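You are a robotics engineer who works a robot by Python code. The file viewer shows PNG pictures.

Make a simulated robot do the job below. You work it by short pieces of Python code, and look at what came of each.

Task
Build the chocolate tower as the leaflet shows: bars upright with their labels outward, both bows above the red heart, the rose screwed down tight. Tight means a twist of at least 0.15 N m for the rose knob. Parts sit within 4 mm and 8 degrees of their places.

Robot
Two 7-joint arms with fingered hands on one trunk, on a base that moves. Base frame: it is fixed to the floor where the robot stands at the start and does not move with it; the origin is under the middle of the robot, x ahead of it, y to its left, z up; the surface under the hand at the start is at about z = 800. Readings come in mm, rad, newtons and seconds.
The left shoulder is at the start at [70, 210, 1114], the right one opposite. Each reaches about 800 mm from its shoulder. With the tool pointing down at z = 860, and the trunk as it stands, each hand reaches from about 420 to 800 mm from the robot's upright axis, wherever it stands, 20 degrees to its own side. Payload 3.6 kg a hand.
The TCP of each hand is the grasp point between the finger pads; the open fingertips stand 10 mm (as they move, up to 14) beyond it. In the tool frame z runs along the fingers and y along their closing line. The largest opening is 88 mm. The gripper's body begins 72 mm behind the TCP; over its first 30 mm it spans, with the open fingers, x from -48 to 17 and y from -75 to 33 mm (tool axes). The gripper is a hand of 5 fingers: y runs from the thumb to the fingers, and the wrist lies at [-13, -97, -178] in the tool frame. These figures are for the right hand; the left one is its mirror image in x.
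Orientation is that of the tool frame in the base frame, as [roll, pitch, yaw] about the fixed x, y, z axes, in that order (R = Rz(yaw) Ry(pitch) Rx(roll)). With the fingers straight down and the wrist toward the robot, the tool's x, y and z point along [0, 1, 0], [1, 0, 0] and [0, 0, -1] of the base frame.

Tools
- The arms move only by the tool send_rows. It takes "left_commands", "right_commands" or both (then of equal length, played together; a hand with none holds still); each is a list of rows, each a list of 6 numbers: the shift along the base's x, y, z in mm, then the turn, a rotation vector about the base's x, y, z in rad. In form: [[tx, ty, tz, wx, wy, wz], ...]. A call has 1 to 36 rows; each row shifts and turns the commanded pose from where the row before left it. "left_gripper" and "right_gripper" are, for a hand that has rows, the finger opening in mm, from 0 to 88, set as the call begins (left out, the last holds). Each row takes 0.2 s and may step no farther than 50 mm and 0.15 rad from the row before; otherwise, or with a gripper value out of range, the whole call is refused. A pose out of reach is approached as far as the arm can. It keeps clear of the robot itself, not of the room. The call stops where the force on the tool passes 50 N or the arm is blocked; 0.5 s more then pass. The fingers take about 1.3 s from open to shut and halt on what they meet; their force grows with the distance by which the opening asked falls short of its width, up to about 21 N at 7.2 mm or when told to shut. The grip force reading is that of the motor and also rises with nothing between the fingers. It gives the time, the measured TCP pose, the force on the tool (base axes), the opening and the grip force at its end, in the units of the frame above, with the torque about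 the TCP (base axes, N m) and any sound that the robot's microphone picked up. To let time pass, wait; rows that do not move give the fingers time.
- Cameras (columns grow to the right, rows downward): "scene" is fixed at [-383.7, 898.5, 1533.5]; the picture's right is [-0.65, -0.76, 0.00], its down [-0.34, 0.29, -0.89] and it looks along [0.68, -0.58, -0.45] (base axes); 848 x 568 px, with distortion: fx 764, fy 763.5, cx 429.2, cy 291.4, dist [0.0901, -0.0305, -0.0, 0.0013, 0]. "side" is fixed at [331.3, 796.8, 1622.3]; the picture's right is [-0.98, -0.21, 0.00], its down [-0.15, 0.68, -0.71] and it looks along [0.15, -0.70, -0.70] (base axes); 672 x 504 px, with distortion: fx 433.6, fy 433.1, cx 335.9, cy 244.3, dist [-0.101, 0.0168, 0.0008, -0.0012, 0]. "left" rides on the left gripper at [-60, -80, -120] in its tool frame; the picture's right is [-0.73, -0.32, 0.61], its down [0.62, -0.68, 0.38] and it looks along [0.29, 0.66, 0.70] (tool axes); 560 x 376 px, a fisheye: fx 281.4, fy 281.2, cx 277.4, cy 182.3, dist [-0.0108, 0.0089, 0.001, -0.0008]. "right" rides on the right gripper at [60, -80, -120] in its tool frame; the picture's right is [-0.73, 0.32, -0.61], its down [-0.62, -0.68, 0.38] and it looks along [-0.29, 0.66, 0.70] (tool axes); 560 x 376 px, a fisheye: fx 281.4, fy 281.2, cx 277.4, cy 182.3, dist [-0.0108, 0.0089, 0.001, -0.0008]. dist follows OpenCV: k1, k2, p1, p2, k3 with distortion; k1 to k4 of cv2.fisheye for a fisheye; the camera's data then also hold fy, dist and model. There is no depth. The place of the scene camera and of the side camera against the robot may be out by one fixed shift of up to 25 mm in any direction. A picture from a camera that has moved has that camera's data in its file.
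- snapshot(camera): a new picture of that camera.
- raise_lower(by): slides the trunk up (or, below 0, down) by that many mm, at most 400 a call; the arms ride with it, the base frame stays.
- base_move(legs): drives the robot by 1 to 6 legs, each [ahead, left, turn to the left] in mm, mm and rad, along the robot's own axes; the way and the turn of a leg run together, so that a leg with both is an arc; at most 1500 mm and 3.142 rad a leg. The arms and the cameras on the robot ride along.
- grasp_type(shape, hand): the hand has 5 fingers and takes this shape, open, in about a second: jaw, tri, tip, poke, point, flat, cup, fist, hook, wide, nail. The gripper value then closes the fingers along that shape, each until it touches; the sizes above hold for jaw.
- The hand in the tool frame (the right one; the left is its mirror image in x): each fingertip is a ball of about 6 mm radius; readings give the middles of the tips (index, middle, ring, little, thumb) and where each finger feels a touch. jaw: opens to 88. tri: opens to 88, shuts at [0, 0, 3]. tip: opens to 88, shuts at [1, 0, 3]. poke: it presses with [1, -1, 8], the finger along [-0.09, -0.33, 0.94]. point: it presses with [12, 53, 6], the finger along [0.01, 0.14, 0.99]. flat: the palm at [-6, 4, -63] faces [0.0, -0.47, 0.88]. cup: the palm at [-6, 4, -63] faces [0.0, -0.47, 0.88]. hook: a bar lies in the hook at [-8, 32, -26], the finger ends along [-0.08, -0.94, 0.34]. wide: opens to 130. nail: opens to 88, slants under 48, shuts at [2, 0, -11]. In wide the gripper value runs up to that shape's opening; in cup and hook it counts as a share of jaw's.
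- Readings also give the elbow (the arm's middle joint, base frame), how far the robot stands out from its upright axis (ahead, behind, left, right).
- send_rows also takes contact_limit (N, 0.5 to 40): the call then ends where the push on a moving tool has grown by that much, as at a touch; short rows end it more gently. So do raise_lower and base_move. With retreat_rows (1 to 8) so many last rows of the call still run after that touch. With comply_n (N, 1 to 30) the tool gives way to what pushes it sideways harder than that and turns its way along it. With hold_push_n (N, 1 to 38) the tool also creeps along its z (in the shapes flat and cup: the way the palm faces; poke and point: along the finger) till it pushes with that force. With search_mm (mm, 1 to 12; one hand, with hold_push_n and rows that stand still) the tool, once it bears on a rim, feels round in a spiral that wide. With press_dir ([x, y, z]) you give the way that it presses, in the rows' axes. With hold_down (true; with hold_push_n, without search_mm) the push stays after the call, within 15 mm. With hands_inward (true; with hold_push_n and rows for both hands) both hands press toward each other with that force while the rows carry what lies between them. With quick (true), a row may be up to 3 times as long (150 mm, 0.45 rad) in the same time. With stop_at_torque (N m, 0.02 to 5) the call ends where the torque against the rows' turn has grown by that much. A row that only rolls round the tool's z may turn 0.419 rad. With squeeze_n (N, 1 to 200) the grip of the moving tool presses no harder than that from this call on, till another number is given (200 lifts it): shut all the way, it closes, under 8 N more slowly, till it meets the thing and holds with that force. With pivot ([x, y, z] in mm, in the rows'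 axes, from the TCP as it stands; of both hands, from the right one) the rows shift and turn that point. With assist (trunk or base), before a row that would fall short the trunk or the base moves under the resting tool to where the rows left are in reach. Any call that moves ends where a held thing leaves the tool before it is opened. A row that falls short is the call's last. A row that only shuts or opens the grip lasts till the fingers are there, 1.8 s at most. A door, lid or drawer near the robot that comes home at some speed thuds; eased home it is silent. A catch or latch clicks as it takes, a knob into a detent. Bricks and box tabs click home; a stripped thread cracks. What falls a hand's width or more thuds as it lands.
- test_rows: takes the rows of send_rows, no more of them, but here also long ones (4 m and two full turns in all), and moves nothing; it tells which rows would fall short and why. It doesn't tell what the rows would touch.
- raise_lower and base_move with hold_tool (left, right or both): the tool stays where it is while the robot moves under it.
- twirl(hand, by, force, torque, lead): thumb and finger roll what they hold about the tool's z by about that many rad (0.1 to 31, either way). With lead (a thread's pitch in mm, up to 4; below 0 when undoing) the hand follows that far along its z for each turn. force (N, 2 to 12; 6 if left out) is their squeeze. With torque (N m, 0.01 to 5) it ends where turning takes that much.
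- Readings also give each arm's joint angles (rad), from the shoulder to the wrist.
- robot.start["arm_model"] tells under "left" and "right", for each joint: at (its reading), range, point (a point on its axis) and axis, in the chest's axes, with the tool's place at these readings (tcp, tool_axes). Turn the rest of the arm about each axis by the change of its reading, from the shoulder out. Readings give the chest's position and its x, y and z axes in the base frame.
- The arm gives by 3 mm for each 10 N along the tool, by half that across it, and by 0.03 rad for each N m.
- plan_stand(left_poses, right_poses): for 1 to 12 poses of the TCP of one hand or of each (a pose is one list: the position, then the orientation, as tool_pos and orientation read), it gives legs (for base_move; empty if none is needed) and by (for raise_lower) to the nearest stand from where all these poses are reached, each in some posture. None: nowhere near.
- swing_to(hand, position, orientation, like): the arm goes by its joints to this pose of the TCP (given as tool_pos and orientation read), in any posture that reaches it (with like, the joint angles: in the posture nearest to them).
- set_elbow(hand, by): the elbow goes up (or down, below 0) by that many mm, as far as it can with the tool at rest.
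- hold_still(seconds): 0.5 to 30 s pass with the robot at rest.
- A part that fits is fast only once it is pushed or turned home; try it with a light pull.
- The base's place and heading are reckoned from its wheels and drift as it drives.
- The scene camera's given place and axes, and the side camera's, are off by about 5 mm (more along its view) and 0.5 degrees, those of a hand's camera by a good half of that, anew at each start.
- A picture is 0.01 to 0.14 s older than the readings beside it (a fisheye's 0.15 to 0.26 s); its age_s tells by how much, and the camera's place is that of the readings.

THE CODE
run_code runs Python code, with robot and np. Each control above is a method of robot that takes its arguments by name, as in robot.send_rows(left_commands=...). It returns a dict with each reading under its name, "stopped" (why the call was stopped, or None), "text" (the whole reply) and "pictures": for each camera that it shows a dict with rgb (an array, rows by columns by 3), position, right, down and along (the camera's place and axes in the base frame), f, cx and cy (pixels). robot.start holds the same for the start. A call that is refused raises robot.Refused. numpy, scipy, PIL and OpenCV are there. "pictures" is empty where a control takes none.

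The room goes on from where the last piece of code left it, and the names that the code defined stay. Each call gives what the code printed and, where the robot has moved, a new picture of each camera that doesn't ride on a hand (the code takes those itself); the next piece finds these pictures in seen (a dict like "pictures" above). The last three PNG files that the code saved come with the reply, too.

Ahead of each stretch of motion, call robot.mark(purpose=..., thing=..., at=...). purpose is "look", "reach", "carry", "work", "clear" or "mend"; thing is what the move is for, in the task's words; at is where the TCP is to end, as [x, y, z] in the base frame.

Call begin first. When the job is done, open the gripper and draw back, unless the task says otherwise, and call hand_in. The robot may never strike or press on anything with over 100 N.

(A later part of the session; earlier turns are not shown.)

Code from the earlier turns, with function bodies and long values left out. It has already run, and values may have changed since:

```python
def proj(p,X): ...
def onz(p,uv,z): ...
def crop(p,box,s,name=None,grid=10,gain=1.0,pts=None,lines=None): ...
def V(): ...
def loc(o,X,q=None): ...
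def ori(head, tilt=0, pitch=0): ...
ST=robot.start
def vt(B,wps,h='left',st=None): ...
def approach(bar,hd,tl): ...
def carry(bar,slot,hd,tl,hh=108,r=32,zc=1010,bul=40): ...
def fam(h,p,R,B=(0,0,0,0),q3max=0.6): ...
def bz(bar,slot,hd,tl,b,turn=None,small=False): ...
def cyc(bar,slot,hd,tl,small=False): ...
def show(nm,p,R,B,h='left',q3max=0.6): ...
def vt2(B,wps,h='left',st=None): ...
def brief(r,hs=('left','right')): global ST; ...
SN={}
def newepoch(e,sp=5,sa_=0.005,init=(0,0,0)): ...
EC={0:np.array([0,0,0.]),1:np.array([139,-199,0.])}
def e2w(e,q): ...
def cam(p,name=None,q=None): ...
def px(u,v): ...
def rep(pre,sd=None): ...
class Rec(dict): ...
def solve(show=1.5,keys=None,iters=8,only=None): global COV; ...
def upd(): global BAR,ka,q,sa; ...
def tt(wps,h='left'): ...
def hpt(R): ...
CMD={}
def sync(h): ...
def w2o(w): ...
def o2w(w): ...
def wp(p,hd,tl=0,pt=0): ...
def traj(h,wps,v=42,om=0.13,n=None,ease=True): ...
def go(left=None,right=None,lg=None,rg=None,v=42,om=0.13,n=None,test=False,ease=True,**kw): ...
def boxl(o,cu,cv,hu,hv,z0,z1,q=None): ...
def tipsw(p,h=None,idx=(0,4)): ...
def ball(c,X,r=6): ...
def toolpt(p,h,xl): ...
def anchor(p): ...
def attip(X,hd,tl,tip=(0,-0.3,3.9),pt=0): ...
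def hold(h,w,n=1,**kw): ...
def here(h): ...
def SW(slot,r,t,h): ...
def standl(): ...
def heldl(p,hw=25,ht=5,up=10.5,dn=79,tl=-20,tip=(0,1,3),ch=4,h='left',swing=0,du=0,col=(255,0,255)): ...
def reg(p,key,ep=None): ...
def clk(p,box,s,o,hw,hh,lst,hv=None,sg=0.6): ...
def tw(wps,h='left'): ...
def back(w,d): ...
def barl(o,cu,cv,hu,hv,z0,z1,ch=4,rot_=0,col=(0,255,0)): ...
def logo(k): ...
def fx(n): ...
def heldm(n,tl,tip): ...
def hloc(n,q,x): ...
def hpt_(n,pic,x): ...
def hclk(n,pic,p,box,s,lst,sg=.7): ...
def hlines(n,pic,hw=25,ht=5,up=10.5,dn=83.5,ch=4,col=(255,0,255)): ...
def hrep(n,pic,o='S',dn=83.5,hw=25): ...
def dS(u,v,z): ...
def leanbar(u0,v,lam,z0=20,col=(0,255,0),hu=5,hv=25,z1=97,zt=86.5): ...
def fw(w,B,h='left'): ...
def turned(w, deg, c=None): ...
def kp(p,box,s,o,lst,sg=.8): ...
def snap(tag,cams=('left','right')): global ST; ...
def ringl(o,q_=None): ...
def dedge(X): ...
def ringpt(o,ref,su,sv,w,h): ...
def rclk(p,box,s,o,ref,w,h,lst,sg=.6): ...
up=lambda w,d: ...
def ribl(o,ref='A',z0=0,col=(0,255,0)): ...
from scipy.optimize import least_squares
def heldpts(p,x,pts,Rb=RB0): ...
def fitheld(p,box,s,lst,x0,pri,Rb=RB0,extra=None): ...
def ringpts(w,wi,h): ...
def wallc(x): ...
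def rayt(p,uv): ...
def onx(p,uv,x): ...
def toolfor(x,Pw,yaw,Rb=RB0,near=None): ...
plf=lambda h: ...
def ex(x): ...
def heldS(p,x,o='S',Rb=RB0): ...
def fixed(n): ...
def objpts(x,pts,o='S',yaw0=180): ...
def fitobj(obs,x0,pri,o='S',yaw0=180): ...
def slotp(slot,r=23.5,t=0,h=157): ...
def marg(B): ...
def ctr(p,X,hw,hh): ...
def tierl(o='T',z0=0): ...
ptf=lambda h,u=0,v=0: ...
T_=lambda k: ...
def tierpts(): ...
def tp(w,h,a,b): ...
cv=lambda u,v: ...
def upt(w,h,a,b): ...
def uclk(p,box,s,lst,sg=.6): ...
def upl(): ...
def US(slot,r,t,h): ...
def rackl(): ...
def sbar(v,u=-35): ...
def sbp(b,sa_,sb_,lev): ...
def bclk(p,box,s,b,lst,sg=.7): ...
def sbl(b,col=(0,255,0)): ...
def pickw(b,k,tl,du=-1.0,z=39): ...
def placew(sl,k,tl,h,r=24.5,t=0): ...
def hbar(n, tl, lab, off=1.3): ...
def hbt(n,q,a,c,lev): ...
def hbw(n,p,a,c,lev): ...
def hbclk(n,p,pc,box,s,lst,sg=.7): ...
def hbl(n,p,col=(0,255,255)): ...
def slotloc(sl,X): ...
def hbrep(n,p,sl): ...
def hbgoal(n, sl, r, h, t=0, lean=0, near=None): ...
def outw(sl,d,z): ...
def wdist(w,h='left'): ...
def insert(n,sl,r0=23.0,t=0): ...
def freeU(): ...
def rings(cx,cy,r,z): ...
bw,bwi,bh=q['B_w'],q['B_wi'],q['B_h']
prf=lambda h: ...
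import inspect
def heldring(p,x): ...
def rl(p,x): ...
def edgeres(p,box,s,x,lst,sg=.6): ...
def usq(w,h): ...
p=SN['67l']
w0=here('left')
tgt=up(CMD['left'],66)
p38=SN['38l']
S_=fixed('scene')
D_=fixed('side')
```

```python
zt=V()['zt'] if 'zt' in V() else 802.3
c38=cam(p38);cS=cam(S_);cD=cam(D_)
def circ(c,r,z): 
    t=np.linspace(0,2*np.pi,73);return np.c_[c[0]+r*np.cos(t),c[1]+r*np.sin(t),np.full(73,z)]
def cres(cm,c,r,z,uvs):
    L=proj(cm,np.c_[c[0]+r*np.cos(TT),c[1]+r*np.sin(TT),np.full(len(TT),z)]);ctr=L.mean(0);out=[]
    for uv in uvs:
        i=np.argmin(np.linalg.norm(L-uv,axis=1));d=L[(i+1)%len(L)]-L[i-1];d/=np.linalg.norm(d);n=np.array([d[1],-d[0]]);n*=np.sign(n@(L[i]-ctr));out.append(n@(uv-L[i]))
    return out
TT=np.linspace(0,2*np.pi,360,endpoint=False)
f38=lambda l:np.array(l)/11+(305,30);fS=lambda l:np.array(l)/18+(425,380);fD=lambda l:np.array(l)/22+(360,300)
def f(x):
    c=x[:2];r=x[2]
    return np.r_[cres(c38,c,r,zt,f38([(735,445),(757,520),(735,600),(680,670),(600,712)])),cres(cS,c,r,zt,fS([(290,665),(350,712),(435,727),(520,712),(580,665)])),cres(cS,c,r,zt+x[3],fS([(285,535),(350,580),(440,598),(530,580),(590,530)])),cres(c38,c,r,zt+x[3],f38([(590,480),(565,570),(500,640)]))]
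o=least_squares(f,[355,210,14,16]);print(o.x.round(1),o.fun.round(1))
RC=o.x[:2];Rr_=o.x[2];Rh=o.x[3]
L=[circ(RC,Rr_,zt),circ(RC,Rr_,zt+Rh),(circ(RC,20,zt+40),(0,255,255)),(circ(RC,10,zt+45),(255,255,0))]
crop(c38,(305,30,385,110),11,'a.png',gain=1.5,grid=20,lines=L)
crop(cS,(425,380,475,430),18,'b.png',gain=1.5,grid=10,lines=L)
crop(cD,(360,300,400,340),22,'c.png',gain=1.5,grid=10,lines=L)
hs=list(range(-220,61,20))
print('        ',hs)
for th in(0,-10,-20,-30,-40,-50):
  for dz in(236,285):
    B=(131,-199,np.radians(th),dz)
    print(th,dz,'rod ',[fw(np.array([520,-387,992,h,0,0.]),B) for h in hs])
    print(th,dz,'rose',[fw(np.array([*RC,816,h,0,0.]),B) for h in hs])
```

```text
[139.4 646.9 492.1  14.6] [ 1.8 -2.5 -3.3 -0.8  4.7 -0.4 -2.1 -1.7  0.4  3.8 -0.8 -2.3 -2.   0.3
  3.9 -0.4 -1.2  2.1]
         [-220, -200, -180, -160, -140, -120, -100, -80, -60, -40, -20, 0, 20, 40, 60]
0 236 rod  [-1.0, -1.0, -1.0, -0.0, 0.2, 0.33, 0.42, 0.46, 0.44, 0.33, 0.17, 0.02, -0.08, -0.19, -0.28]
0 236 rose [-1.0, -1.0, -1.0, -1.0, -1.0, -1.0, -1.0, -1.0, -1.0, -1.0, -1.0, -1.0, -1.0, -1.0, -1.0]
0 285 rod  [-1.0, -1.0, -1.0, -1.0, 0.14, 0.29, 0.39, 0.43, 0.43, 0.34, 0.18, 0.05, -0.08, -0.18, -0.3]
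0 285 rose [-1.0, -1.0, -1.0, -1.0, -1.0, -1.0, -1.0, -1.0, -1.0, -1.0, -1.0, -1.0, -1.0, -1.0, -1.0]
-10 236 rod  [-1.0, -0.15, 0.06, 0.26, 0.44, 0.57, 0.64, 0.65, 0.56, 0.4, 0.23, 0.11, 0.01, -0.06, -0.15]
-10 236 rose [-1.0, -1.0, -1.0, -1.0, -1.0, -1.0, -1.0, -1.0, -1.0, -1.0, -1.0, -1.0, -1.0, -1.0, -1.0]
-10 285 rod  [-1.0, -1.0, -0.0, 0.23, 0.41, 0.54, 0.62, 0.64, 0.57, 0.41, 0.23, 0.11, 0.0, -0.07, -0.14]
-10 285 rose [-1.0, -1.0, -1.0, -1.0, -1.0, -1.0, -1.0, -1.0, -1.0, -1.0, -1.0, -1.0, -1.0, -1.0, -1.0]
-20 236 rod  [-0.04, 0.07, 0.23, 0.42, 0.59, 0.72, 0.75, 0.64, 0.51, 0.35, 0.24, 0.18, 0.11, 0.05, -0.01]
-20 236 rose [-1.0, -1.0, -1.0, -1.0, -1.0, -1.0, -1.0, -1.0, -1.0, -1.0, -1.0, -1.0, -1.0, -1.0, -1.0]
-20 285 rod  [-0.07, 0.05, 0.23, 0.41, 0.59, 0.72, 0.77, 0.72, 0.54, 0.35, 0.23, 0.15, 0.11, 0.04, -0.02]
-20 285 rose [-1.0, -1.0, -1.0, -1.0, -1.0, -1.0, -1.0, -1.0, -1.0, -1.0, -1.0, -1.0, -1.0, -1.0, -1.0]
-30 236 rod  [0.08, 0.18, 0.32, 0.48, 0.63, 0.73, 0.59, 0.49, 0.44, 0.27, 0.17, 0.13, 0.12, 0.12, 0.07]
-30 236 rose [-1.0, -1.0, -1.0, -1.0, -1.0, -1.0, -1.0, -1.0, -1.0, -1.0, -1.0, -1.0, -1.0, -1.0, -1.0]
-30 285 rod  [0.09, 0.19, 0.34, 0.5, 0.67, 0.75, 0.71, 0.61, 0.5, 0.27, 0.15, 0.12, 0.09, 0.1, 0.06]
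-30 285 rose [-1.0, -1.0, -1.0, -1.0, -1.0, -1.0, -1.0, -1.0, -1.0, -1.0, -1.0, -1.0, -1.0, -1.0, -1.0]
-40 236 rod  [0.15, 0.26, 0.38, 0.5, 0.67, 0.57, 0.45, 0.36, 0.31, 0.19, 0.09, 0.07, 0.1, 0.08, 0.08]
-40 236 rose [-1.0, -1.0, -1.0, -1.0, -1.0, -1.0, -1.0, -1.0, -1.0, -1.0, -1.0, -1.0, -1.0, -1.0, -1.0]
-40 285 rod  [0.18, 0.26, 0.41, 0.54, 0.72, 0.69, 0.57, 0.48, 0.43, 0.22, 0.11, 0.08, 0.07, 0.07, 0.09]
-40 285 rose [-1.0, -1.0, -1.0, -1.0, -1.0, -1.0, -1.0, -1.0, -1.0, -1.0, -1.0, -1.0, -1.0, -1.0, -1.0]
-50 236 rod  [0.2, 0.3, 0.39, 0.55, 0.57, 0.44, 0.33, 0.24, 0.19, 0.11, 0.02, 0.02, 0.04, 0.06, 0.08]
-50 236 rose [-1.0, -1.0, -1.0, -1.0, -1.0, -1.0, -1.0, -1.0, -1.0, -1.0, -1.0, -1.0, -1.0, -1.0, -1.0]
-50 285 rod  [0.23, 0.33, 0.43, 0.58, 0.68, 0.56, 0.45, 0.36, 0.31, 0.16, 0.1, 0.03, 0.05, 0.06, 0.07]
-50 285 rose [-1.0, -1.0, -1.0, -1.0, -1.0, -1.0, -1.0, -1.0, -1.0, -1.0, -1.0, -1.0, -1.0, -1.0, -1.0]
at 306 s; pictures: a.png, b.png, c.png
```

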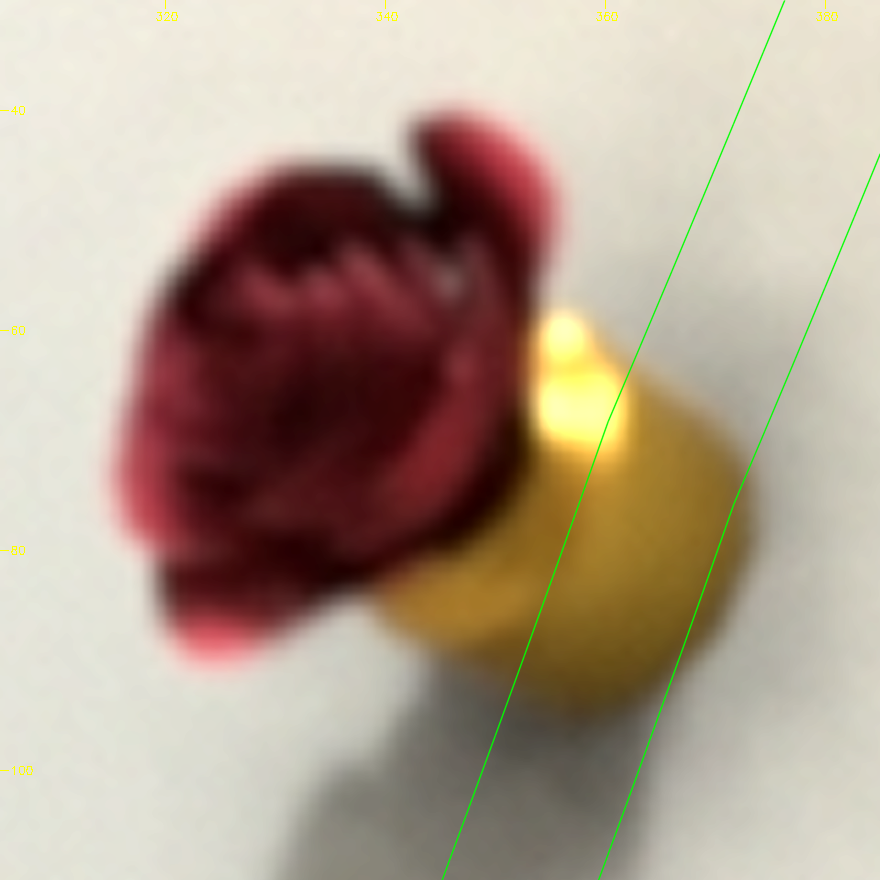

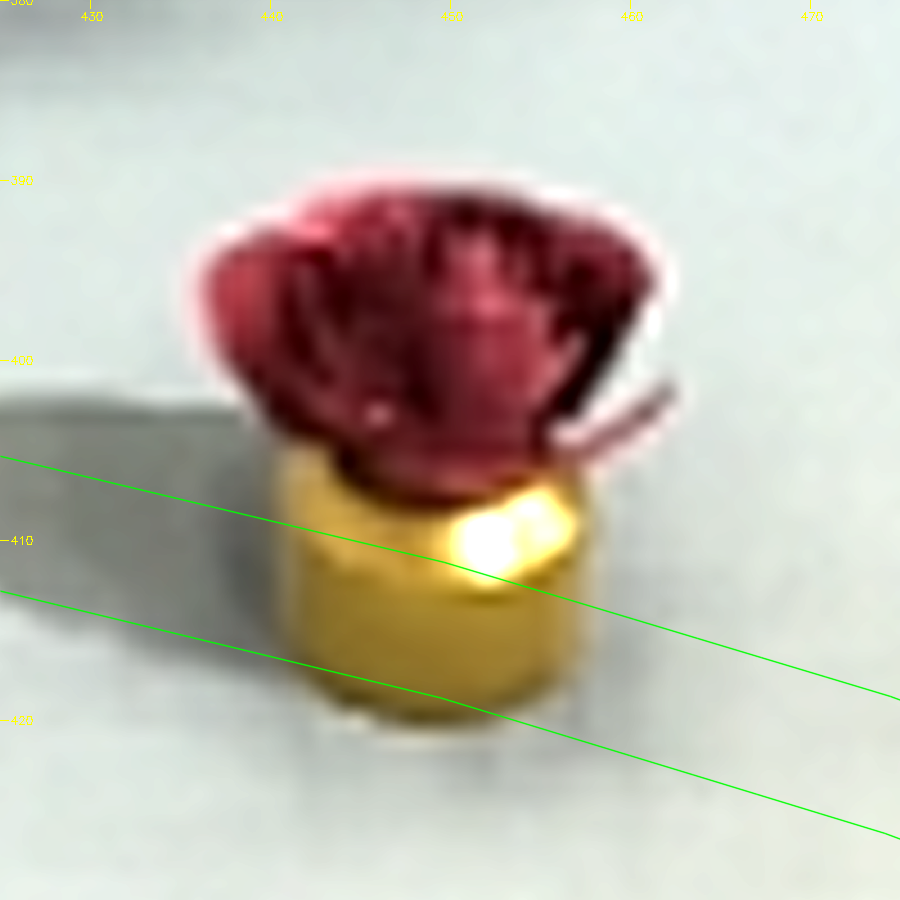

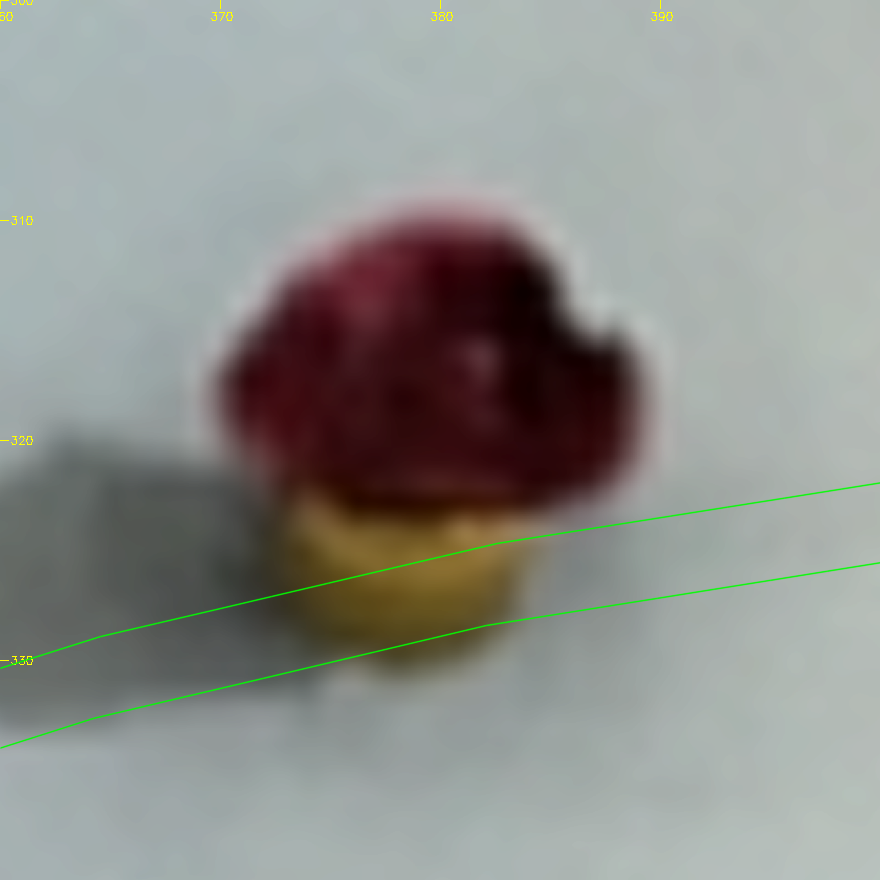

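```python
g=onz(cS,fS([(437,650)])[0],zt);print(g)
o=least_squares(f,[g[0],g[1],14,16],bounds=([g[0]-15,g[1]-15,10,10],[g[0]+15,g[1]+15,18,22]));print(o.x.round(1),o.fun.round(1))
RC=o.x[:2];Rr_=o.x[2];Rh=o.x[3]
L=[circ(RC,Rr_,zt),circ(RC,Rr_,zt+Rh),(circ(RC,20,zt+40),(0,255,255)),(circ(RC,10,zt+45),(255,255,0))]
crop(c38,(305,30,385,110),11,'a.png',gain=1.5,grid=20,lines=L)
crop(cS,(425,380,475,430),18,'b.png',gain=1.5,grid=10,lines=L)
hs=list(range(-120,81,20))
print('        ',hs)
for th in(-10,-20,-25,-30,-40):
  for dz in(190,236,285):
    B=(131,-199,np.radians(th),dz)
    print(th,dz,'rose',[fw(np.array([*RC,815,h,0,0.]),B) for h in hs])
```

```text
[352.77547518 196.392986   802.45121271]
[357.4 192.4  15.2  14.7] [-1.1  0.3  0.5  0.1 -0.7  0.2  0.9  0.9  0.7 -0.1  0.8  1.1  1.3  1.
  0.2 -2.3 -0.3  0.5]
         [-120, -100, -80, -60, -40, -20, 0, 20, 40, 60, 80]
-10 190 rose [0.65, 0.57, 0.21, 0.23, 0.14, 0.11, 0.53, 0.41, 0.26, 0.31, 0.23]
-10 236 rose [0.67, 0.78, 0.88, 0.93, 0.84, 0.77, 0.63, 0.48, 0.35, 0.36, 0.32]
-10 285 rose [0.66, 0.73, 0.82, 0.91, 0.88, 0.81, 0.72, 0.56, 0.48, 0.42, 0.41]
-20 190 rose [0.08, 0.1, 0.02, -0.05, -0.08, 0.46, 0.31, 0.25, 0.19, 0.19, 0.27]
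-20 236 rose [0.74, 0.76, 0.75, 0.67, 0.59, 0.55, 0.46, 0.37, 0.25, 0.26, 0.32]
-20 285 rose [0.71, 0.71, 0.73, 0.71, 0.66, 0.63, 0.56, 0.48, 0.35, 0.32, 0.37]
-25 190 rose [0.05, -0.02, -0.09, 0.2, 0.31, 0.34, 0.27, 0.18, 0.16, 0.08, 0.19]
-25 236 rose [0.75, 0.7, 0.66, 0.55, 0.5, 0.43, 0.37, 0.32, 0.24, 0.2, 0.26]
-25 285 rose [0.69, 0.67, 0.65, 0.63, 0.59, 0.52, 0.47, 0.42, 0.3, 0.29, 0.34]
-30 190 rose [-0.03, 0.02, 0.5, 0.41, 0.31, 0.23, 0.17, 0.16, 0.13, 0.09, 0.16]
-30 236 rose [0.71, 0.62, 0.55, 0.48, 0.4, 0.36, 0.31, 0.25, 0.21, 0.13, 0.22]
-30 285 rose [0.66, 0.62, 0.56, 0.52, 0.48, 0.46, 0.42, 0.36, 0.32, 0.23, 0.29]
-40 190 rose [0.58, 0.43, 0.3, 0.2, 0.17, 0.1, 0.07, 0.09, 0.07, 0.12, 0.22]
-40 236 rose [0.57, 0.46, 0.36, 0.28, 0.26, 0.21, 0.18, 0.2, 0.17, 0.17, 0.28]
-40 285 rose [0.56, 0.47, 0.41, 0.37, 0.34, 0.32, 0.29, 0.3, 0.28, 0.23, 0.36]
at 306 s; pictures: a.png, b.png
```

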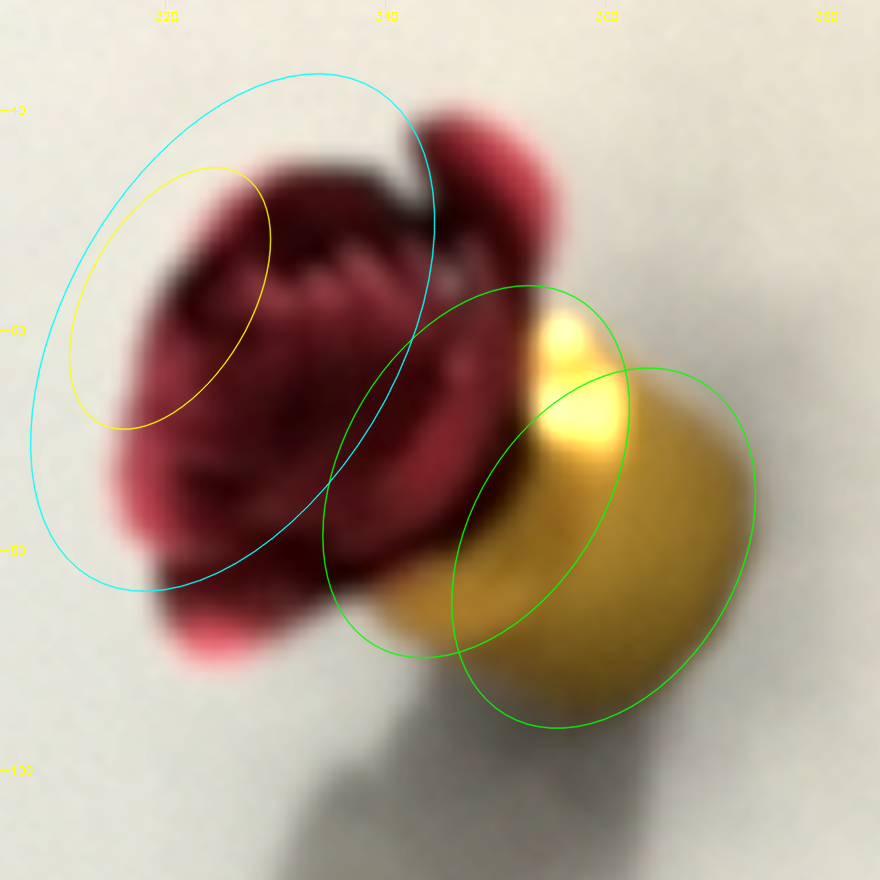

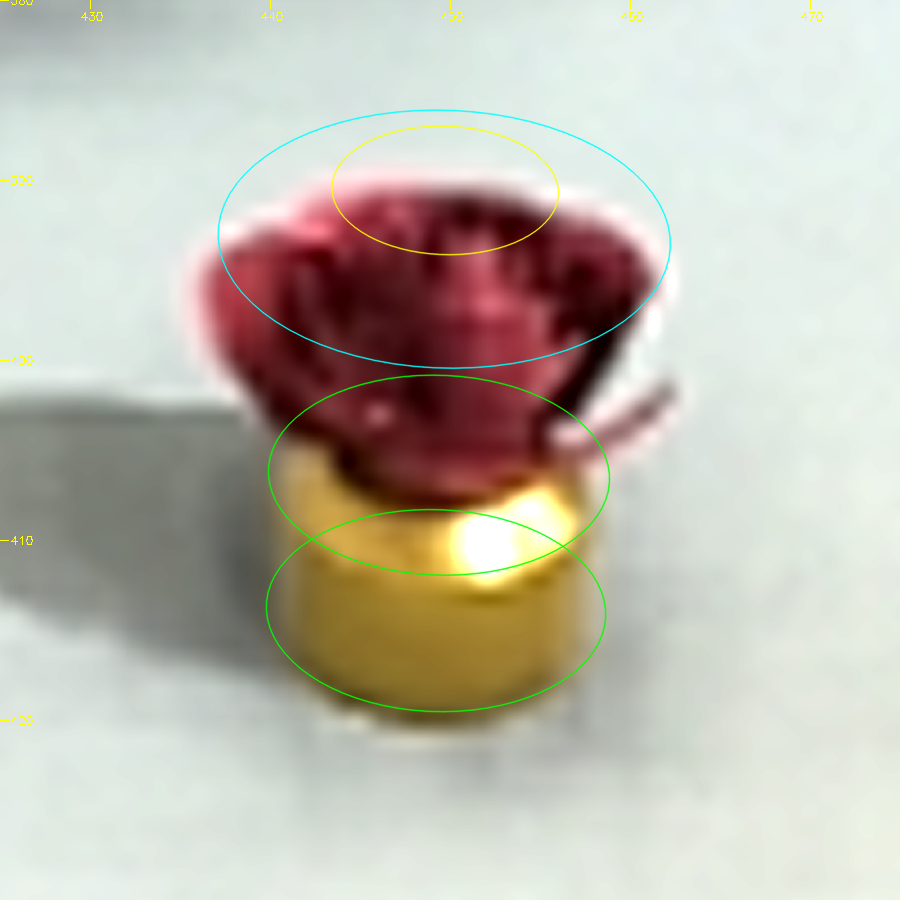

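```python
w0=here('left')
path=[up(w0,30),wp((523,-386,1012),-80)]
robot.mark(purpose='clear',thing='small ribbon',at=[float(x) for x in w2o(path[-1])[:3]])
r=go(left=path,v=16)
snap('68',('left',))
p=SN['68l']
crop(cam(p),(240,150,480,376),4.2,'a.png',gain=1.4,grid=20,lines=upl()+standl())
crop(cam(p),(240,150,480,376),4.2,'b.png',gain=1.4,grid=20)
S_=fixed('scene')
crop(cam(S_),(545,180,655,305),8,'c.png',gain=1.3,grid=20)
```

```text
stopped: None | t 307.4 base [135.3, -195.7, -1.218] chest [137.1, -199.8, 1351.0]
  left [525.5, -375.0, 1012.4] [3.136, -0.002, 0.205] F [0.4, 0.2, -0.6] M [-0.02, 0.03, 0.01] w 71.4 gf 0.1 q [-0.939, 0.915, 0.38, 2.51, 0.536, -0.929, 0.485]
   > left joints allow a turn about the tool's z of: [4.887, 0.0]
  err left [-1.7  0.1  0.4] [-0.29 -0.18  0.13] tips [[0.1, 40.5, 3.4], [0.2, -43.7, 2.4]]
  pic 68l vs last reading [ 1.1  0.2 -0.6]
at 307 s; pictures: scene, side, a.png, b.png, c.png
```

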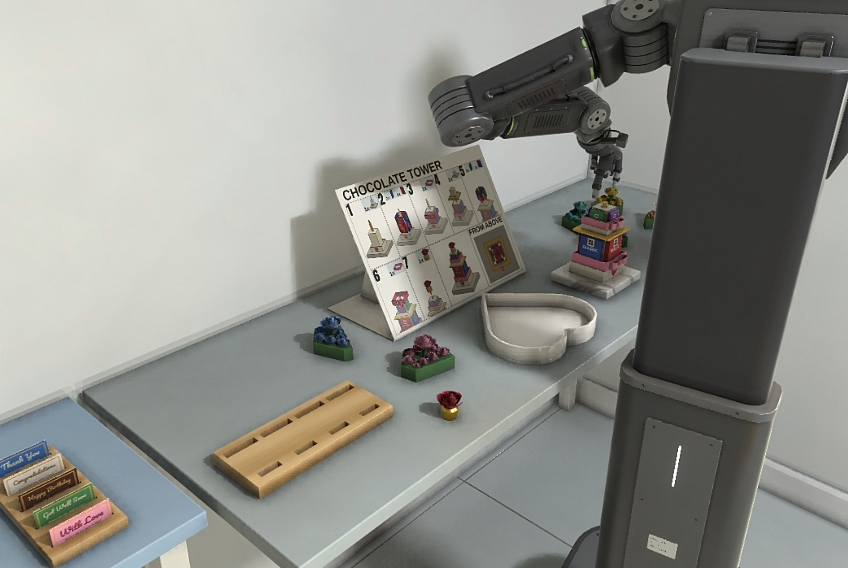

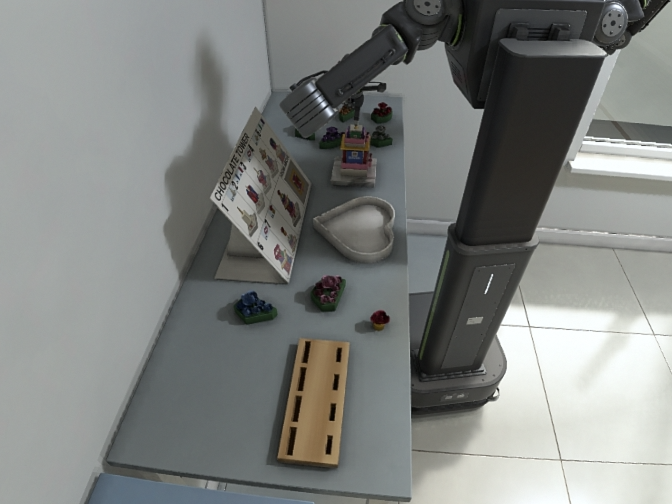

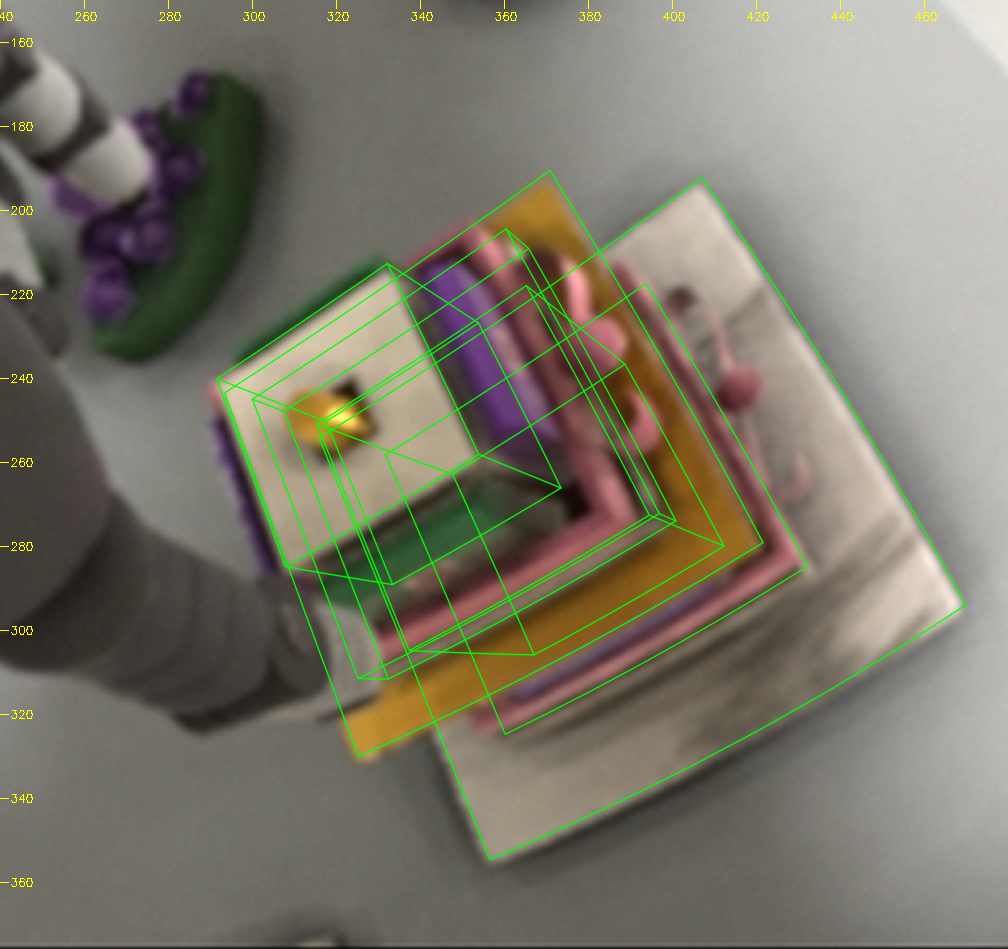

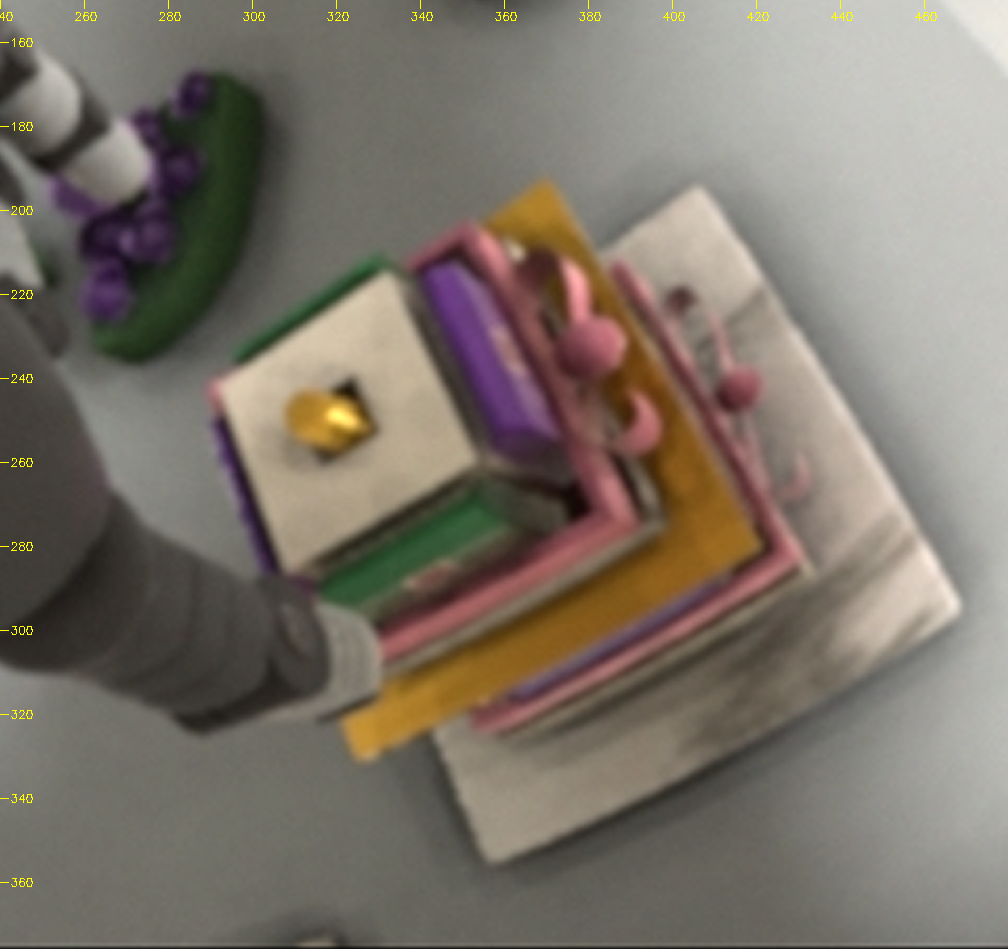

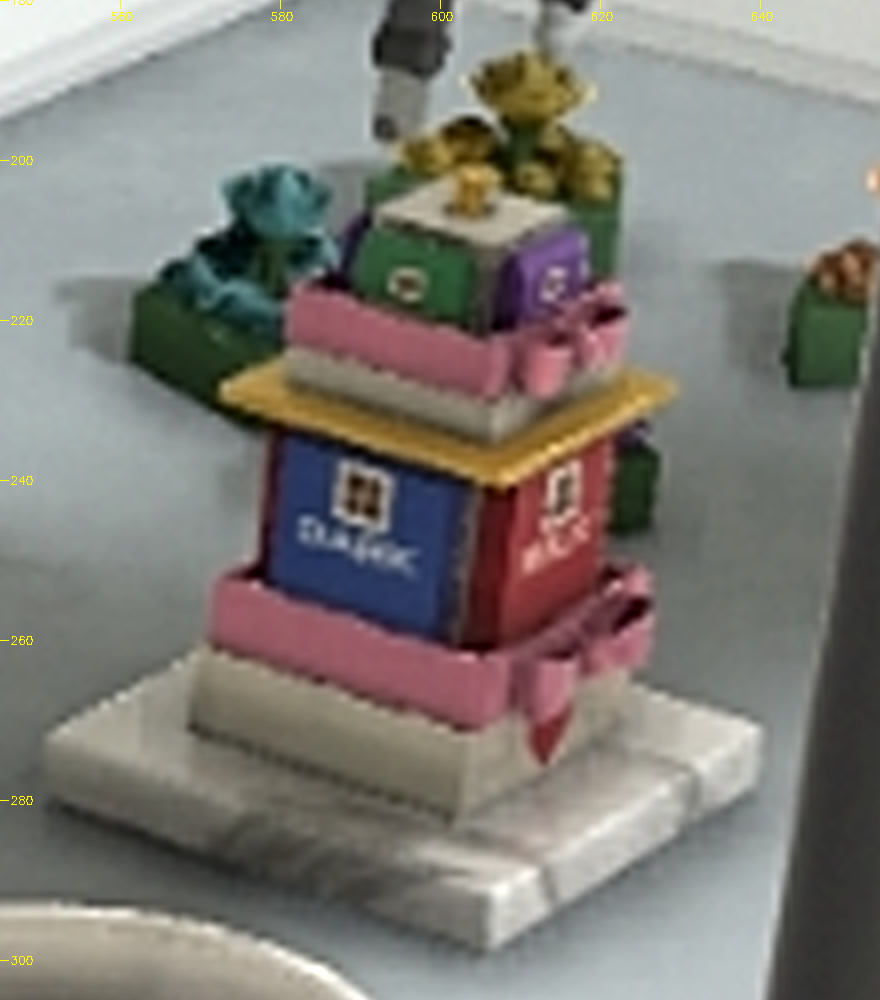

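```python
B3=(240,150,480,376)
uclk(p,B3,4.2,[('pl','t',-1,-1,546,178),('pl','t',-1,1,762,546),('pl','t',1,1,360,762),('c','ch',-1,-1,388,269),('c','ch',-1,1,478,458),('c','ch',1,1,287,574),('c','ch',1,-1,218,387)])
clk(p,B3,4.2,'S','pl','ph',[(-1,-1,699,183),(-1,1,963,606),(1,1,490,864)])
solve(show=3);q=V()
c=cam(p)
for nm,uv in dict(ff=(474,220),fl=(618,516),br=(207,387)).items():
    X=onz(c,np.array(uv)/4.2+B3[:2],zt+q['U_z']+14.5+bh); print(nm,loc('U',X[None])[0].round(1))
X=onz(c,np.array((311,417))/4.2+B3[:2],zt+q['S_tip']);print('tip',loc('S',X[None])[0].round(1),X.round(1))
crop(c,(295,230,345,270),20,'a.png',gain=1.3,grid=10,lines=[circ((q['S_x'],q['S_y']),4,zt+q['S_tip']),circ((q['S_x'],q['S_y']),4,zt+170)])
print({k:round(v,2) for k,v in q.items() if k.startswith(('S_','U_','e5'))})
print(ST['left_elbow'],ST['right_tool_pos'],ST['right_elbow'])
```

```text
ff [-30.2 -29.8 147.2]
fl [-28.2  30.7 147.2]
br [ 32.3 -32.6 147.2]
tip [ -0.4   1.5 180.6] [ 520.  -385.7  983. ]
{'S_x': 520.6, 'S_y': -387.18, 'S_a': 0.12, 'S_pl': 69.49, 'S_ph': 19.97, 'S_w': 41.85, 'S_wh': 46.53, 'S_c': 26.8, 'S_ch': 117.31, 'S_sh': 165.14, 'S_tip': 180.57, 'S_r': 4.58, 'S_wi': 38.58, 'U_x': 520.53, 'U_y': -387.49, 'U_a': 0.11, 'U_z': 118.17, 'e5x': 1.23, 'e5y': 0.75, 'e5a': -0.03}
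[548.8, 13.5, 1222.9] [-107.0, -665.1, 1084.2] [-236.5, -490.0, 1526.3]
at 307 s; pictures: a.png
```

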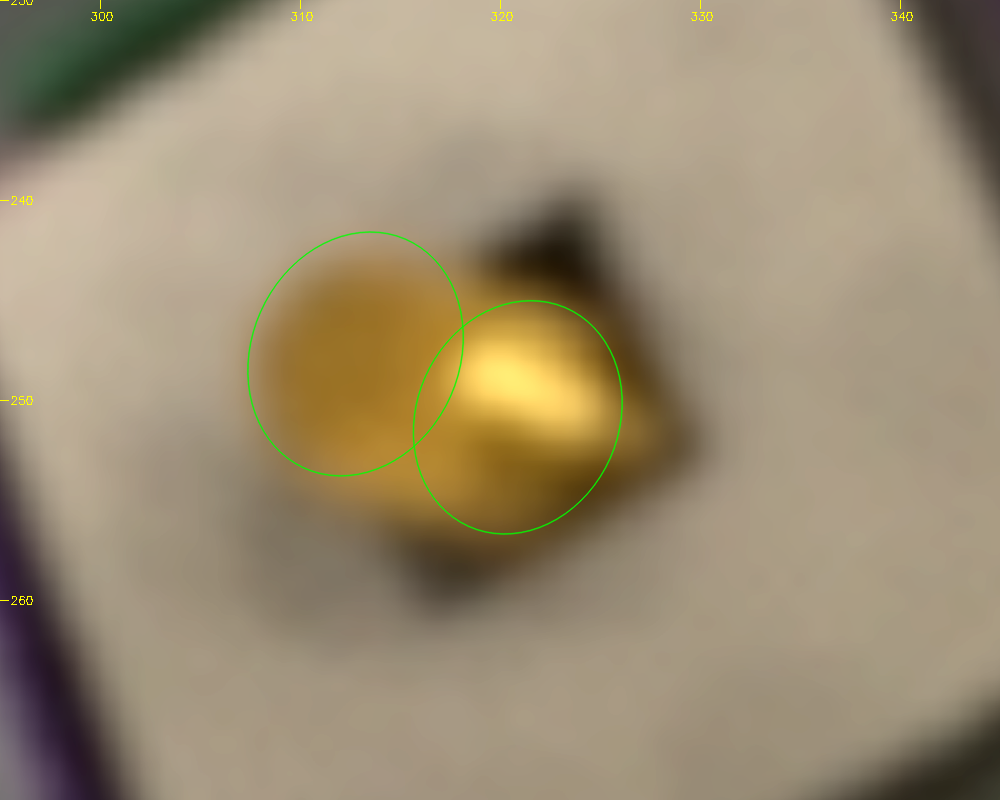

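```python
robot.mark(purpose='reach',thing='rose knob',at=[357.,197.,815.])
r=robot.base_move(legs=[[0,0,0.86]]); brief(r)
r=robot.grasp_type(shape='jaw',hand='left'); brief(r)
print(r['robot x, y, heading'], np.array(r['left_fingertips']))
```

```text
stopped: None | t 310.0 base [136.3, -198.2, -0.374] chest [138.4, -200.1, 1350.7]
  left [525.1, -21.6, 1010.7] [3.137, -0.002, 1.055] F [0.4, -0.8, 0.5] M [0.01, 0.01, 0.0] w 71.4 gf 0.0 q [-0.939, 0.913, 0.379, 2.51, 0.534, -0.927, 0.485]
  right [326.8, -687.8, 1083.1] [-3.141, 0.005, 1.718] F [-0.4, 0.1, 0.9] M [-0.01, 0.02, 0.08] w 87.9 gf 0.2 q [-0.286, 2.286, -0.67, 2.194, -1.887, -0.253, -2.745]
stopped: None | t 310.9 base [136.3, -198.3, -0.376] chest [138.2, -200.5, 1350.7]
  left [524.7, -22.4, 1011.7] [3.137, -0.002, 1.055] F [-0.1, 0.5, -0.2] M [-0.01, 0.0, 0.02] w 81.4 gf 0.0 q [-0.937, 0.913, 0.379, 2.508, 0.534, -0.929, 0.485]
  right [326.7, -690.3, 1084.4] [-3.141, 0.005, 1.718] F [-1.0, -0.6, -0.5] M [0.04, -0.01, -0.04] w 87.9 gf 0.1 q [-0.286, 2.285, -0.67, 2.194, -1.887, -0.253, -2.745]
[136.3, -198.3, -0.376] [[ -3.4  46.9   2.7]
 [  8.3  47.    3.7]
 [ 25.6  41.3   2. ]
 [ 35.4  39.1 -12.3]
 [  0.2 -49.8   1.1]]
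at 311 s; pictures: scene, side
```

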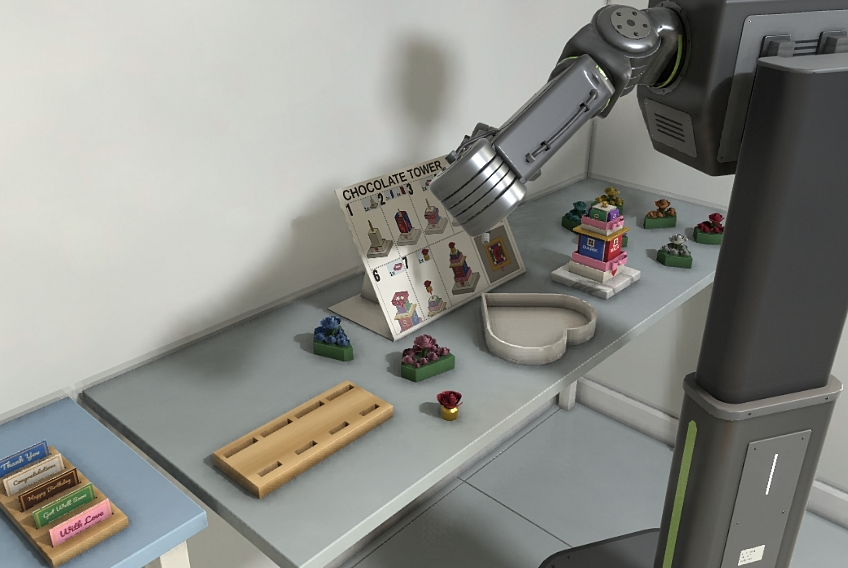

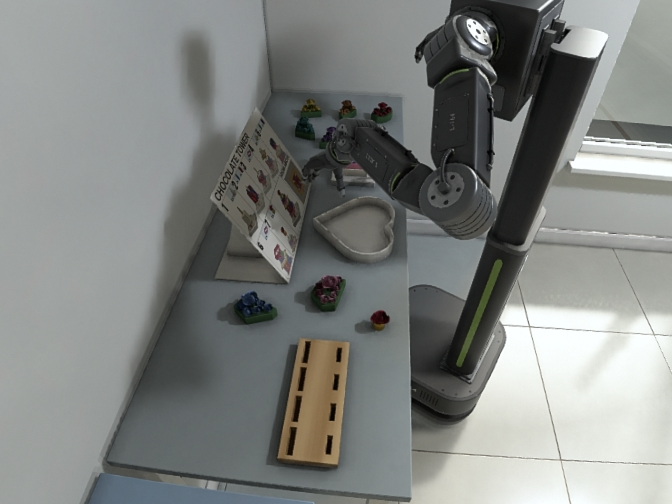

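```python
EP=6;EC[6]=np.array([136.3,-198.3,0.]);newepoch(6,6,0.02,(1,0,-0.011));sync('left');sync('right')
snap('69')
pl_,pr_=SN['69l'],SN['69r']
crop(cam(pl_),(0,0,560,376),2,'a.png',gain=1.3,grid=50,lines=upl()+standl())
crop(cam(pr_),(0,0,560,376),2,'b.png',gain=1.3,grid=50,lines=upl()+standl())
S_=fixed('scene');D_=fixed('side')
crop(cam(D_),(290,255,410,345),8,'c.png',gain=1.5,grid=20)
```

```text
pic 69l vs last reading [ 1.7 -0.2  1.2]
  pic 69r vs last reading [ 0.1 -0.1  1.4]
at 311 s; pictures: a.png, b.png, c.png
```

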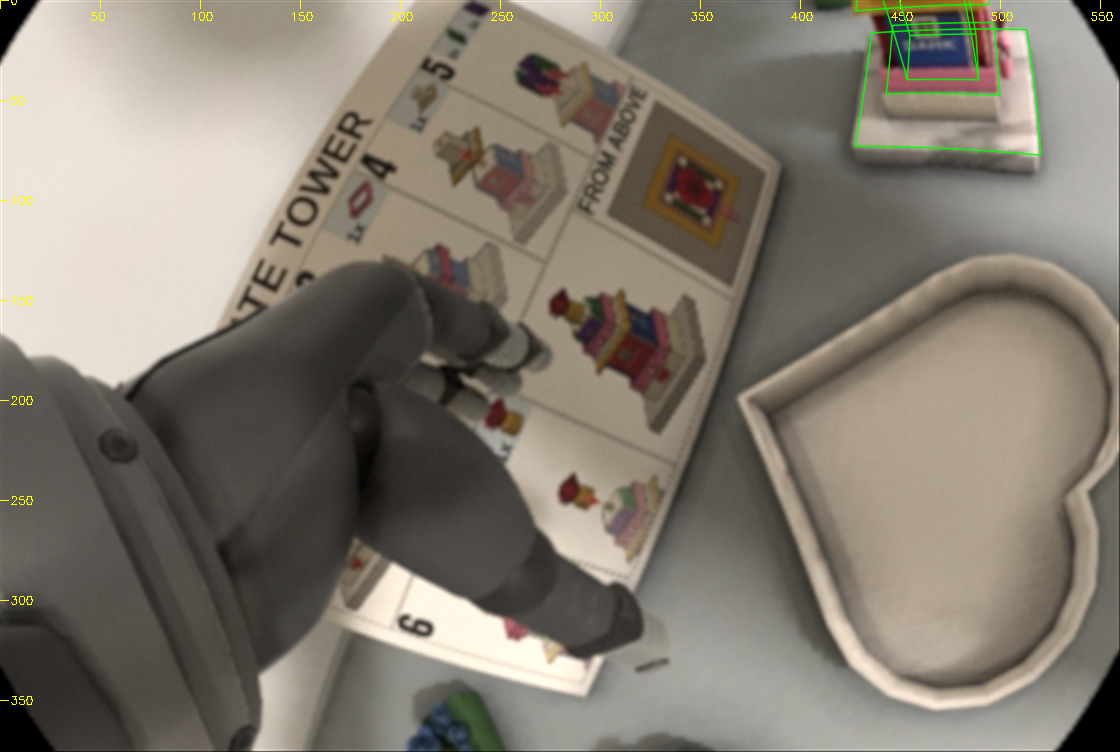

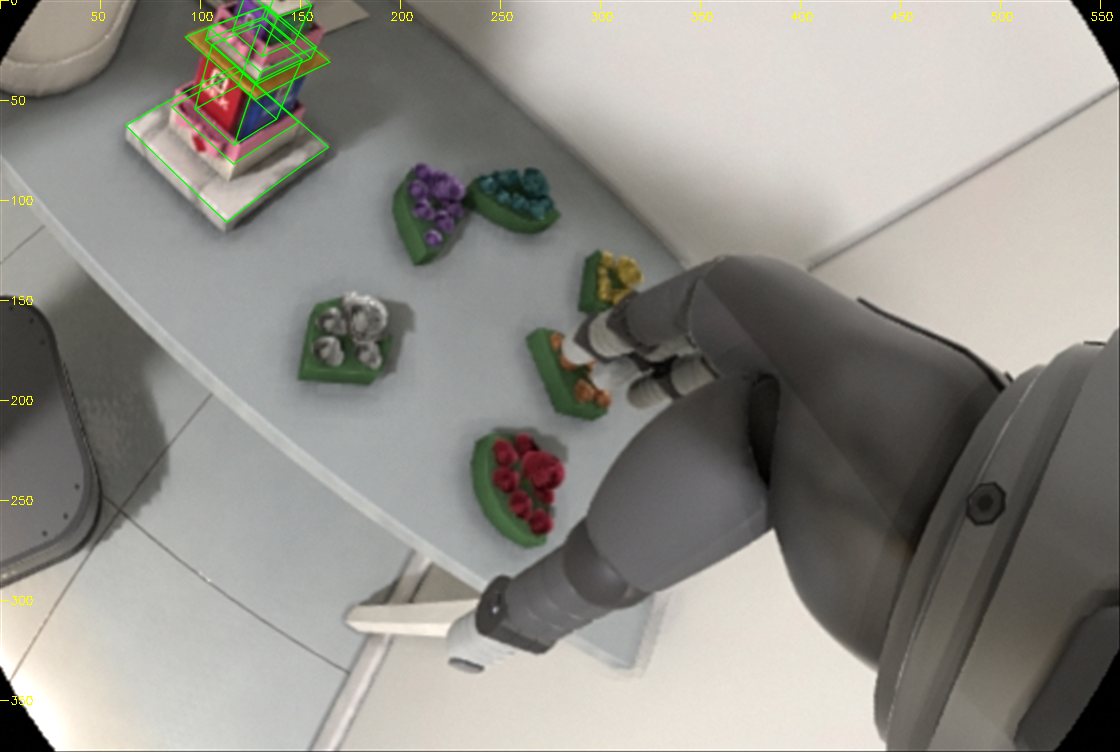

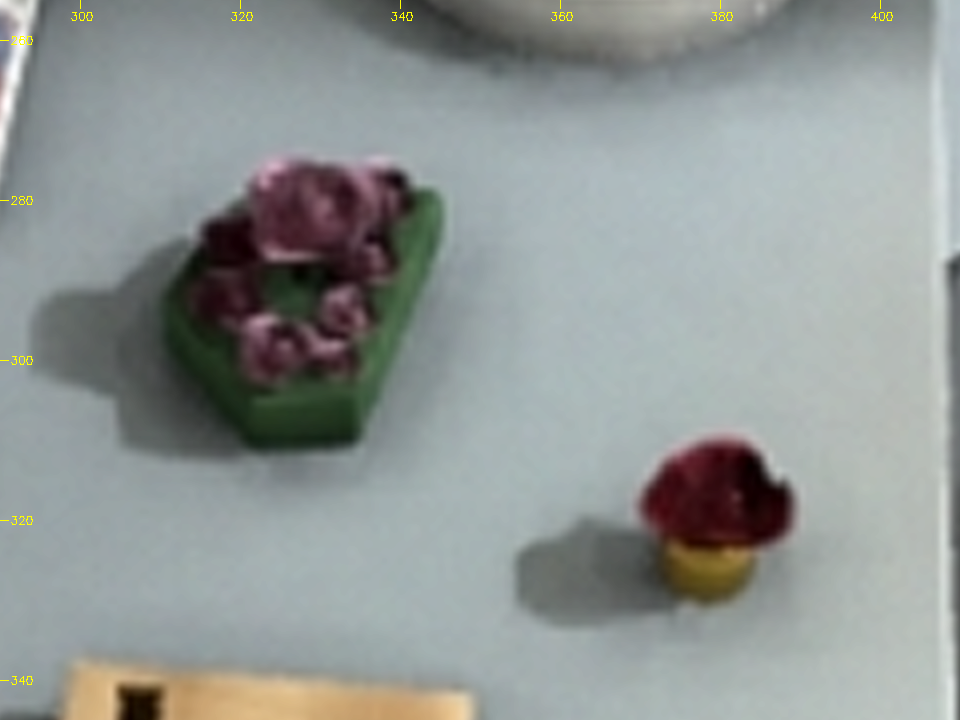

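```python
clk(pl_,(0,0),2,'S','pl','ph',[(1,1,852,146),(-1,1,1039,153),(-1,-1,1026,30)],sg=.8)
clk(pr_,(0,0),2,'S','pl','ph',[(-1,1,125,126),(-1,-1,227,221),(1,-1,329,147)],sg=.8)
solve(show=3);q=V();print({k:round(v,4) for k,v in q.items() if k.startswith('e6')})
for uv in[(335,310),(345,285),(320,311)]: print(onz(cam(D_),np.array(uv,float),zt).round(0))
print(onz(cam(D_),np.array((345,279.)),zt+25).round(0))
RC=np.array([356.,194.])
def rosew(c,z,hd=-30,off=2.0):
    # tool pose with the hub axis at tool x=off
    R=ori(hd,0,0);P=np.array([c[0],c[1],z])-R@np.array([off,0,0]);return wp(P,hd)
path=[wp((470,110,975),-30),rosew(RC,905)+np.array([14,-10,0,0,0,0]),rosew(RC,868)]
T=go(left=path,test=True)
```

```text
{'e6x': 0.1867, 'e6y': 0.0095, 'e6a': -0.0108}
[464. 172. 802.]
[456.  91. 802.]
[498. 182. 802.]
[456.  93. 827.]
test 11 rows: ['every row is in reach']
at 311 s; pictures: scene, side
```

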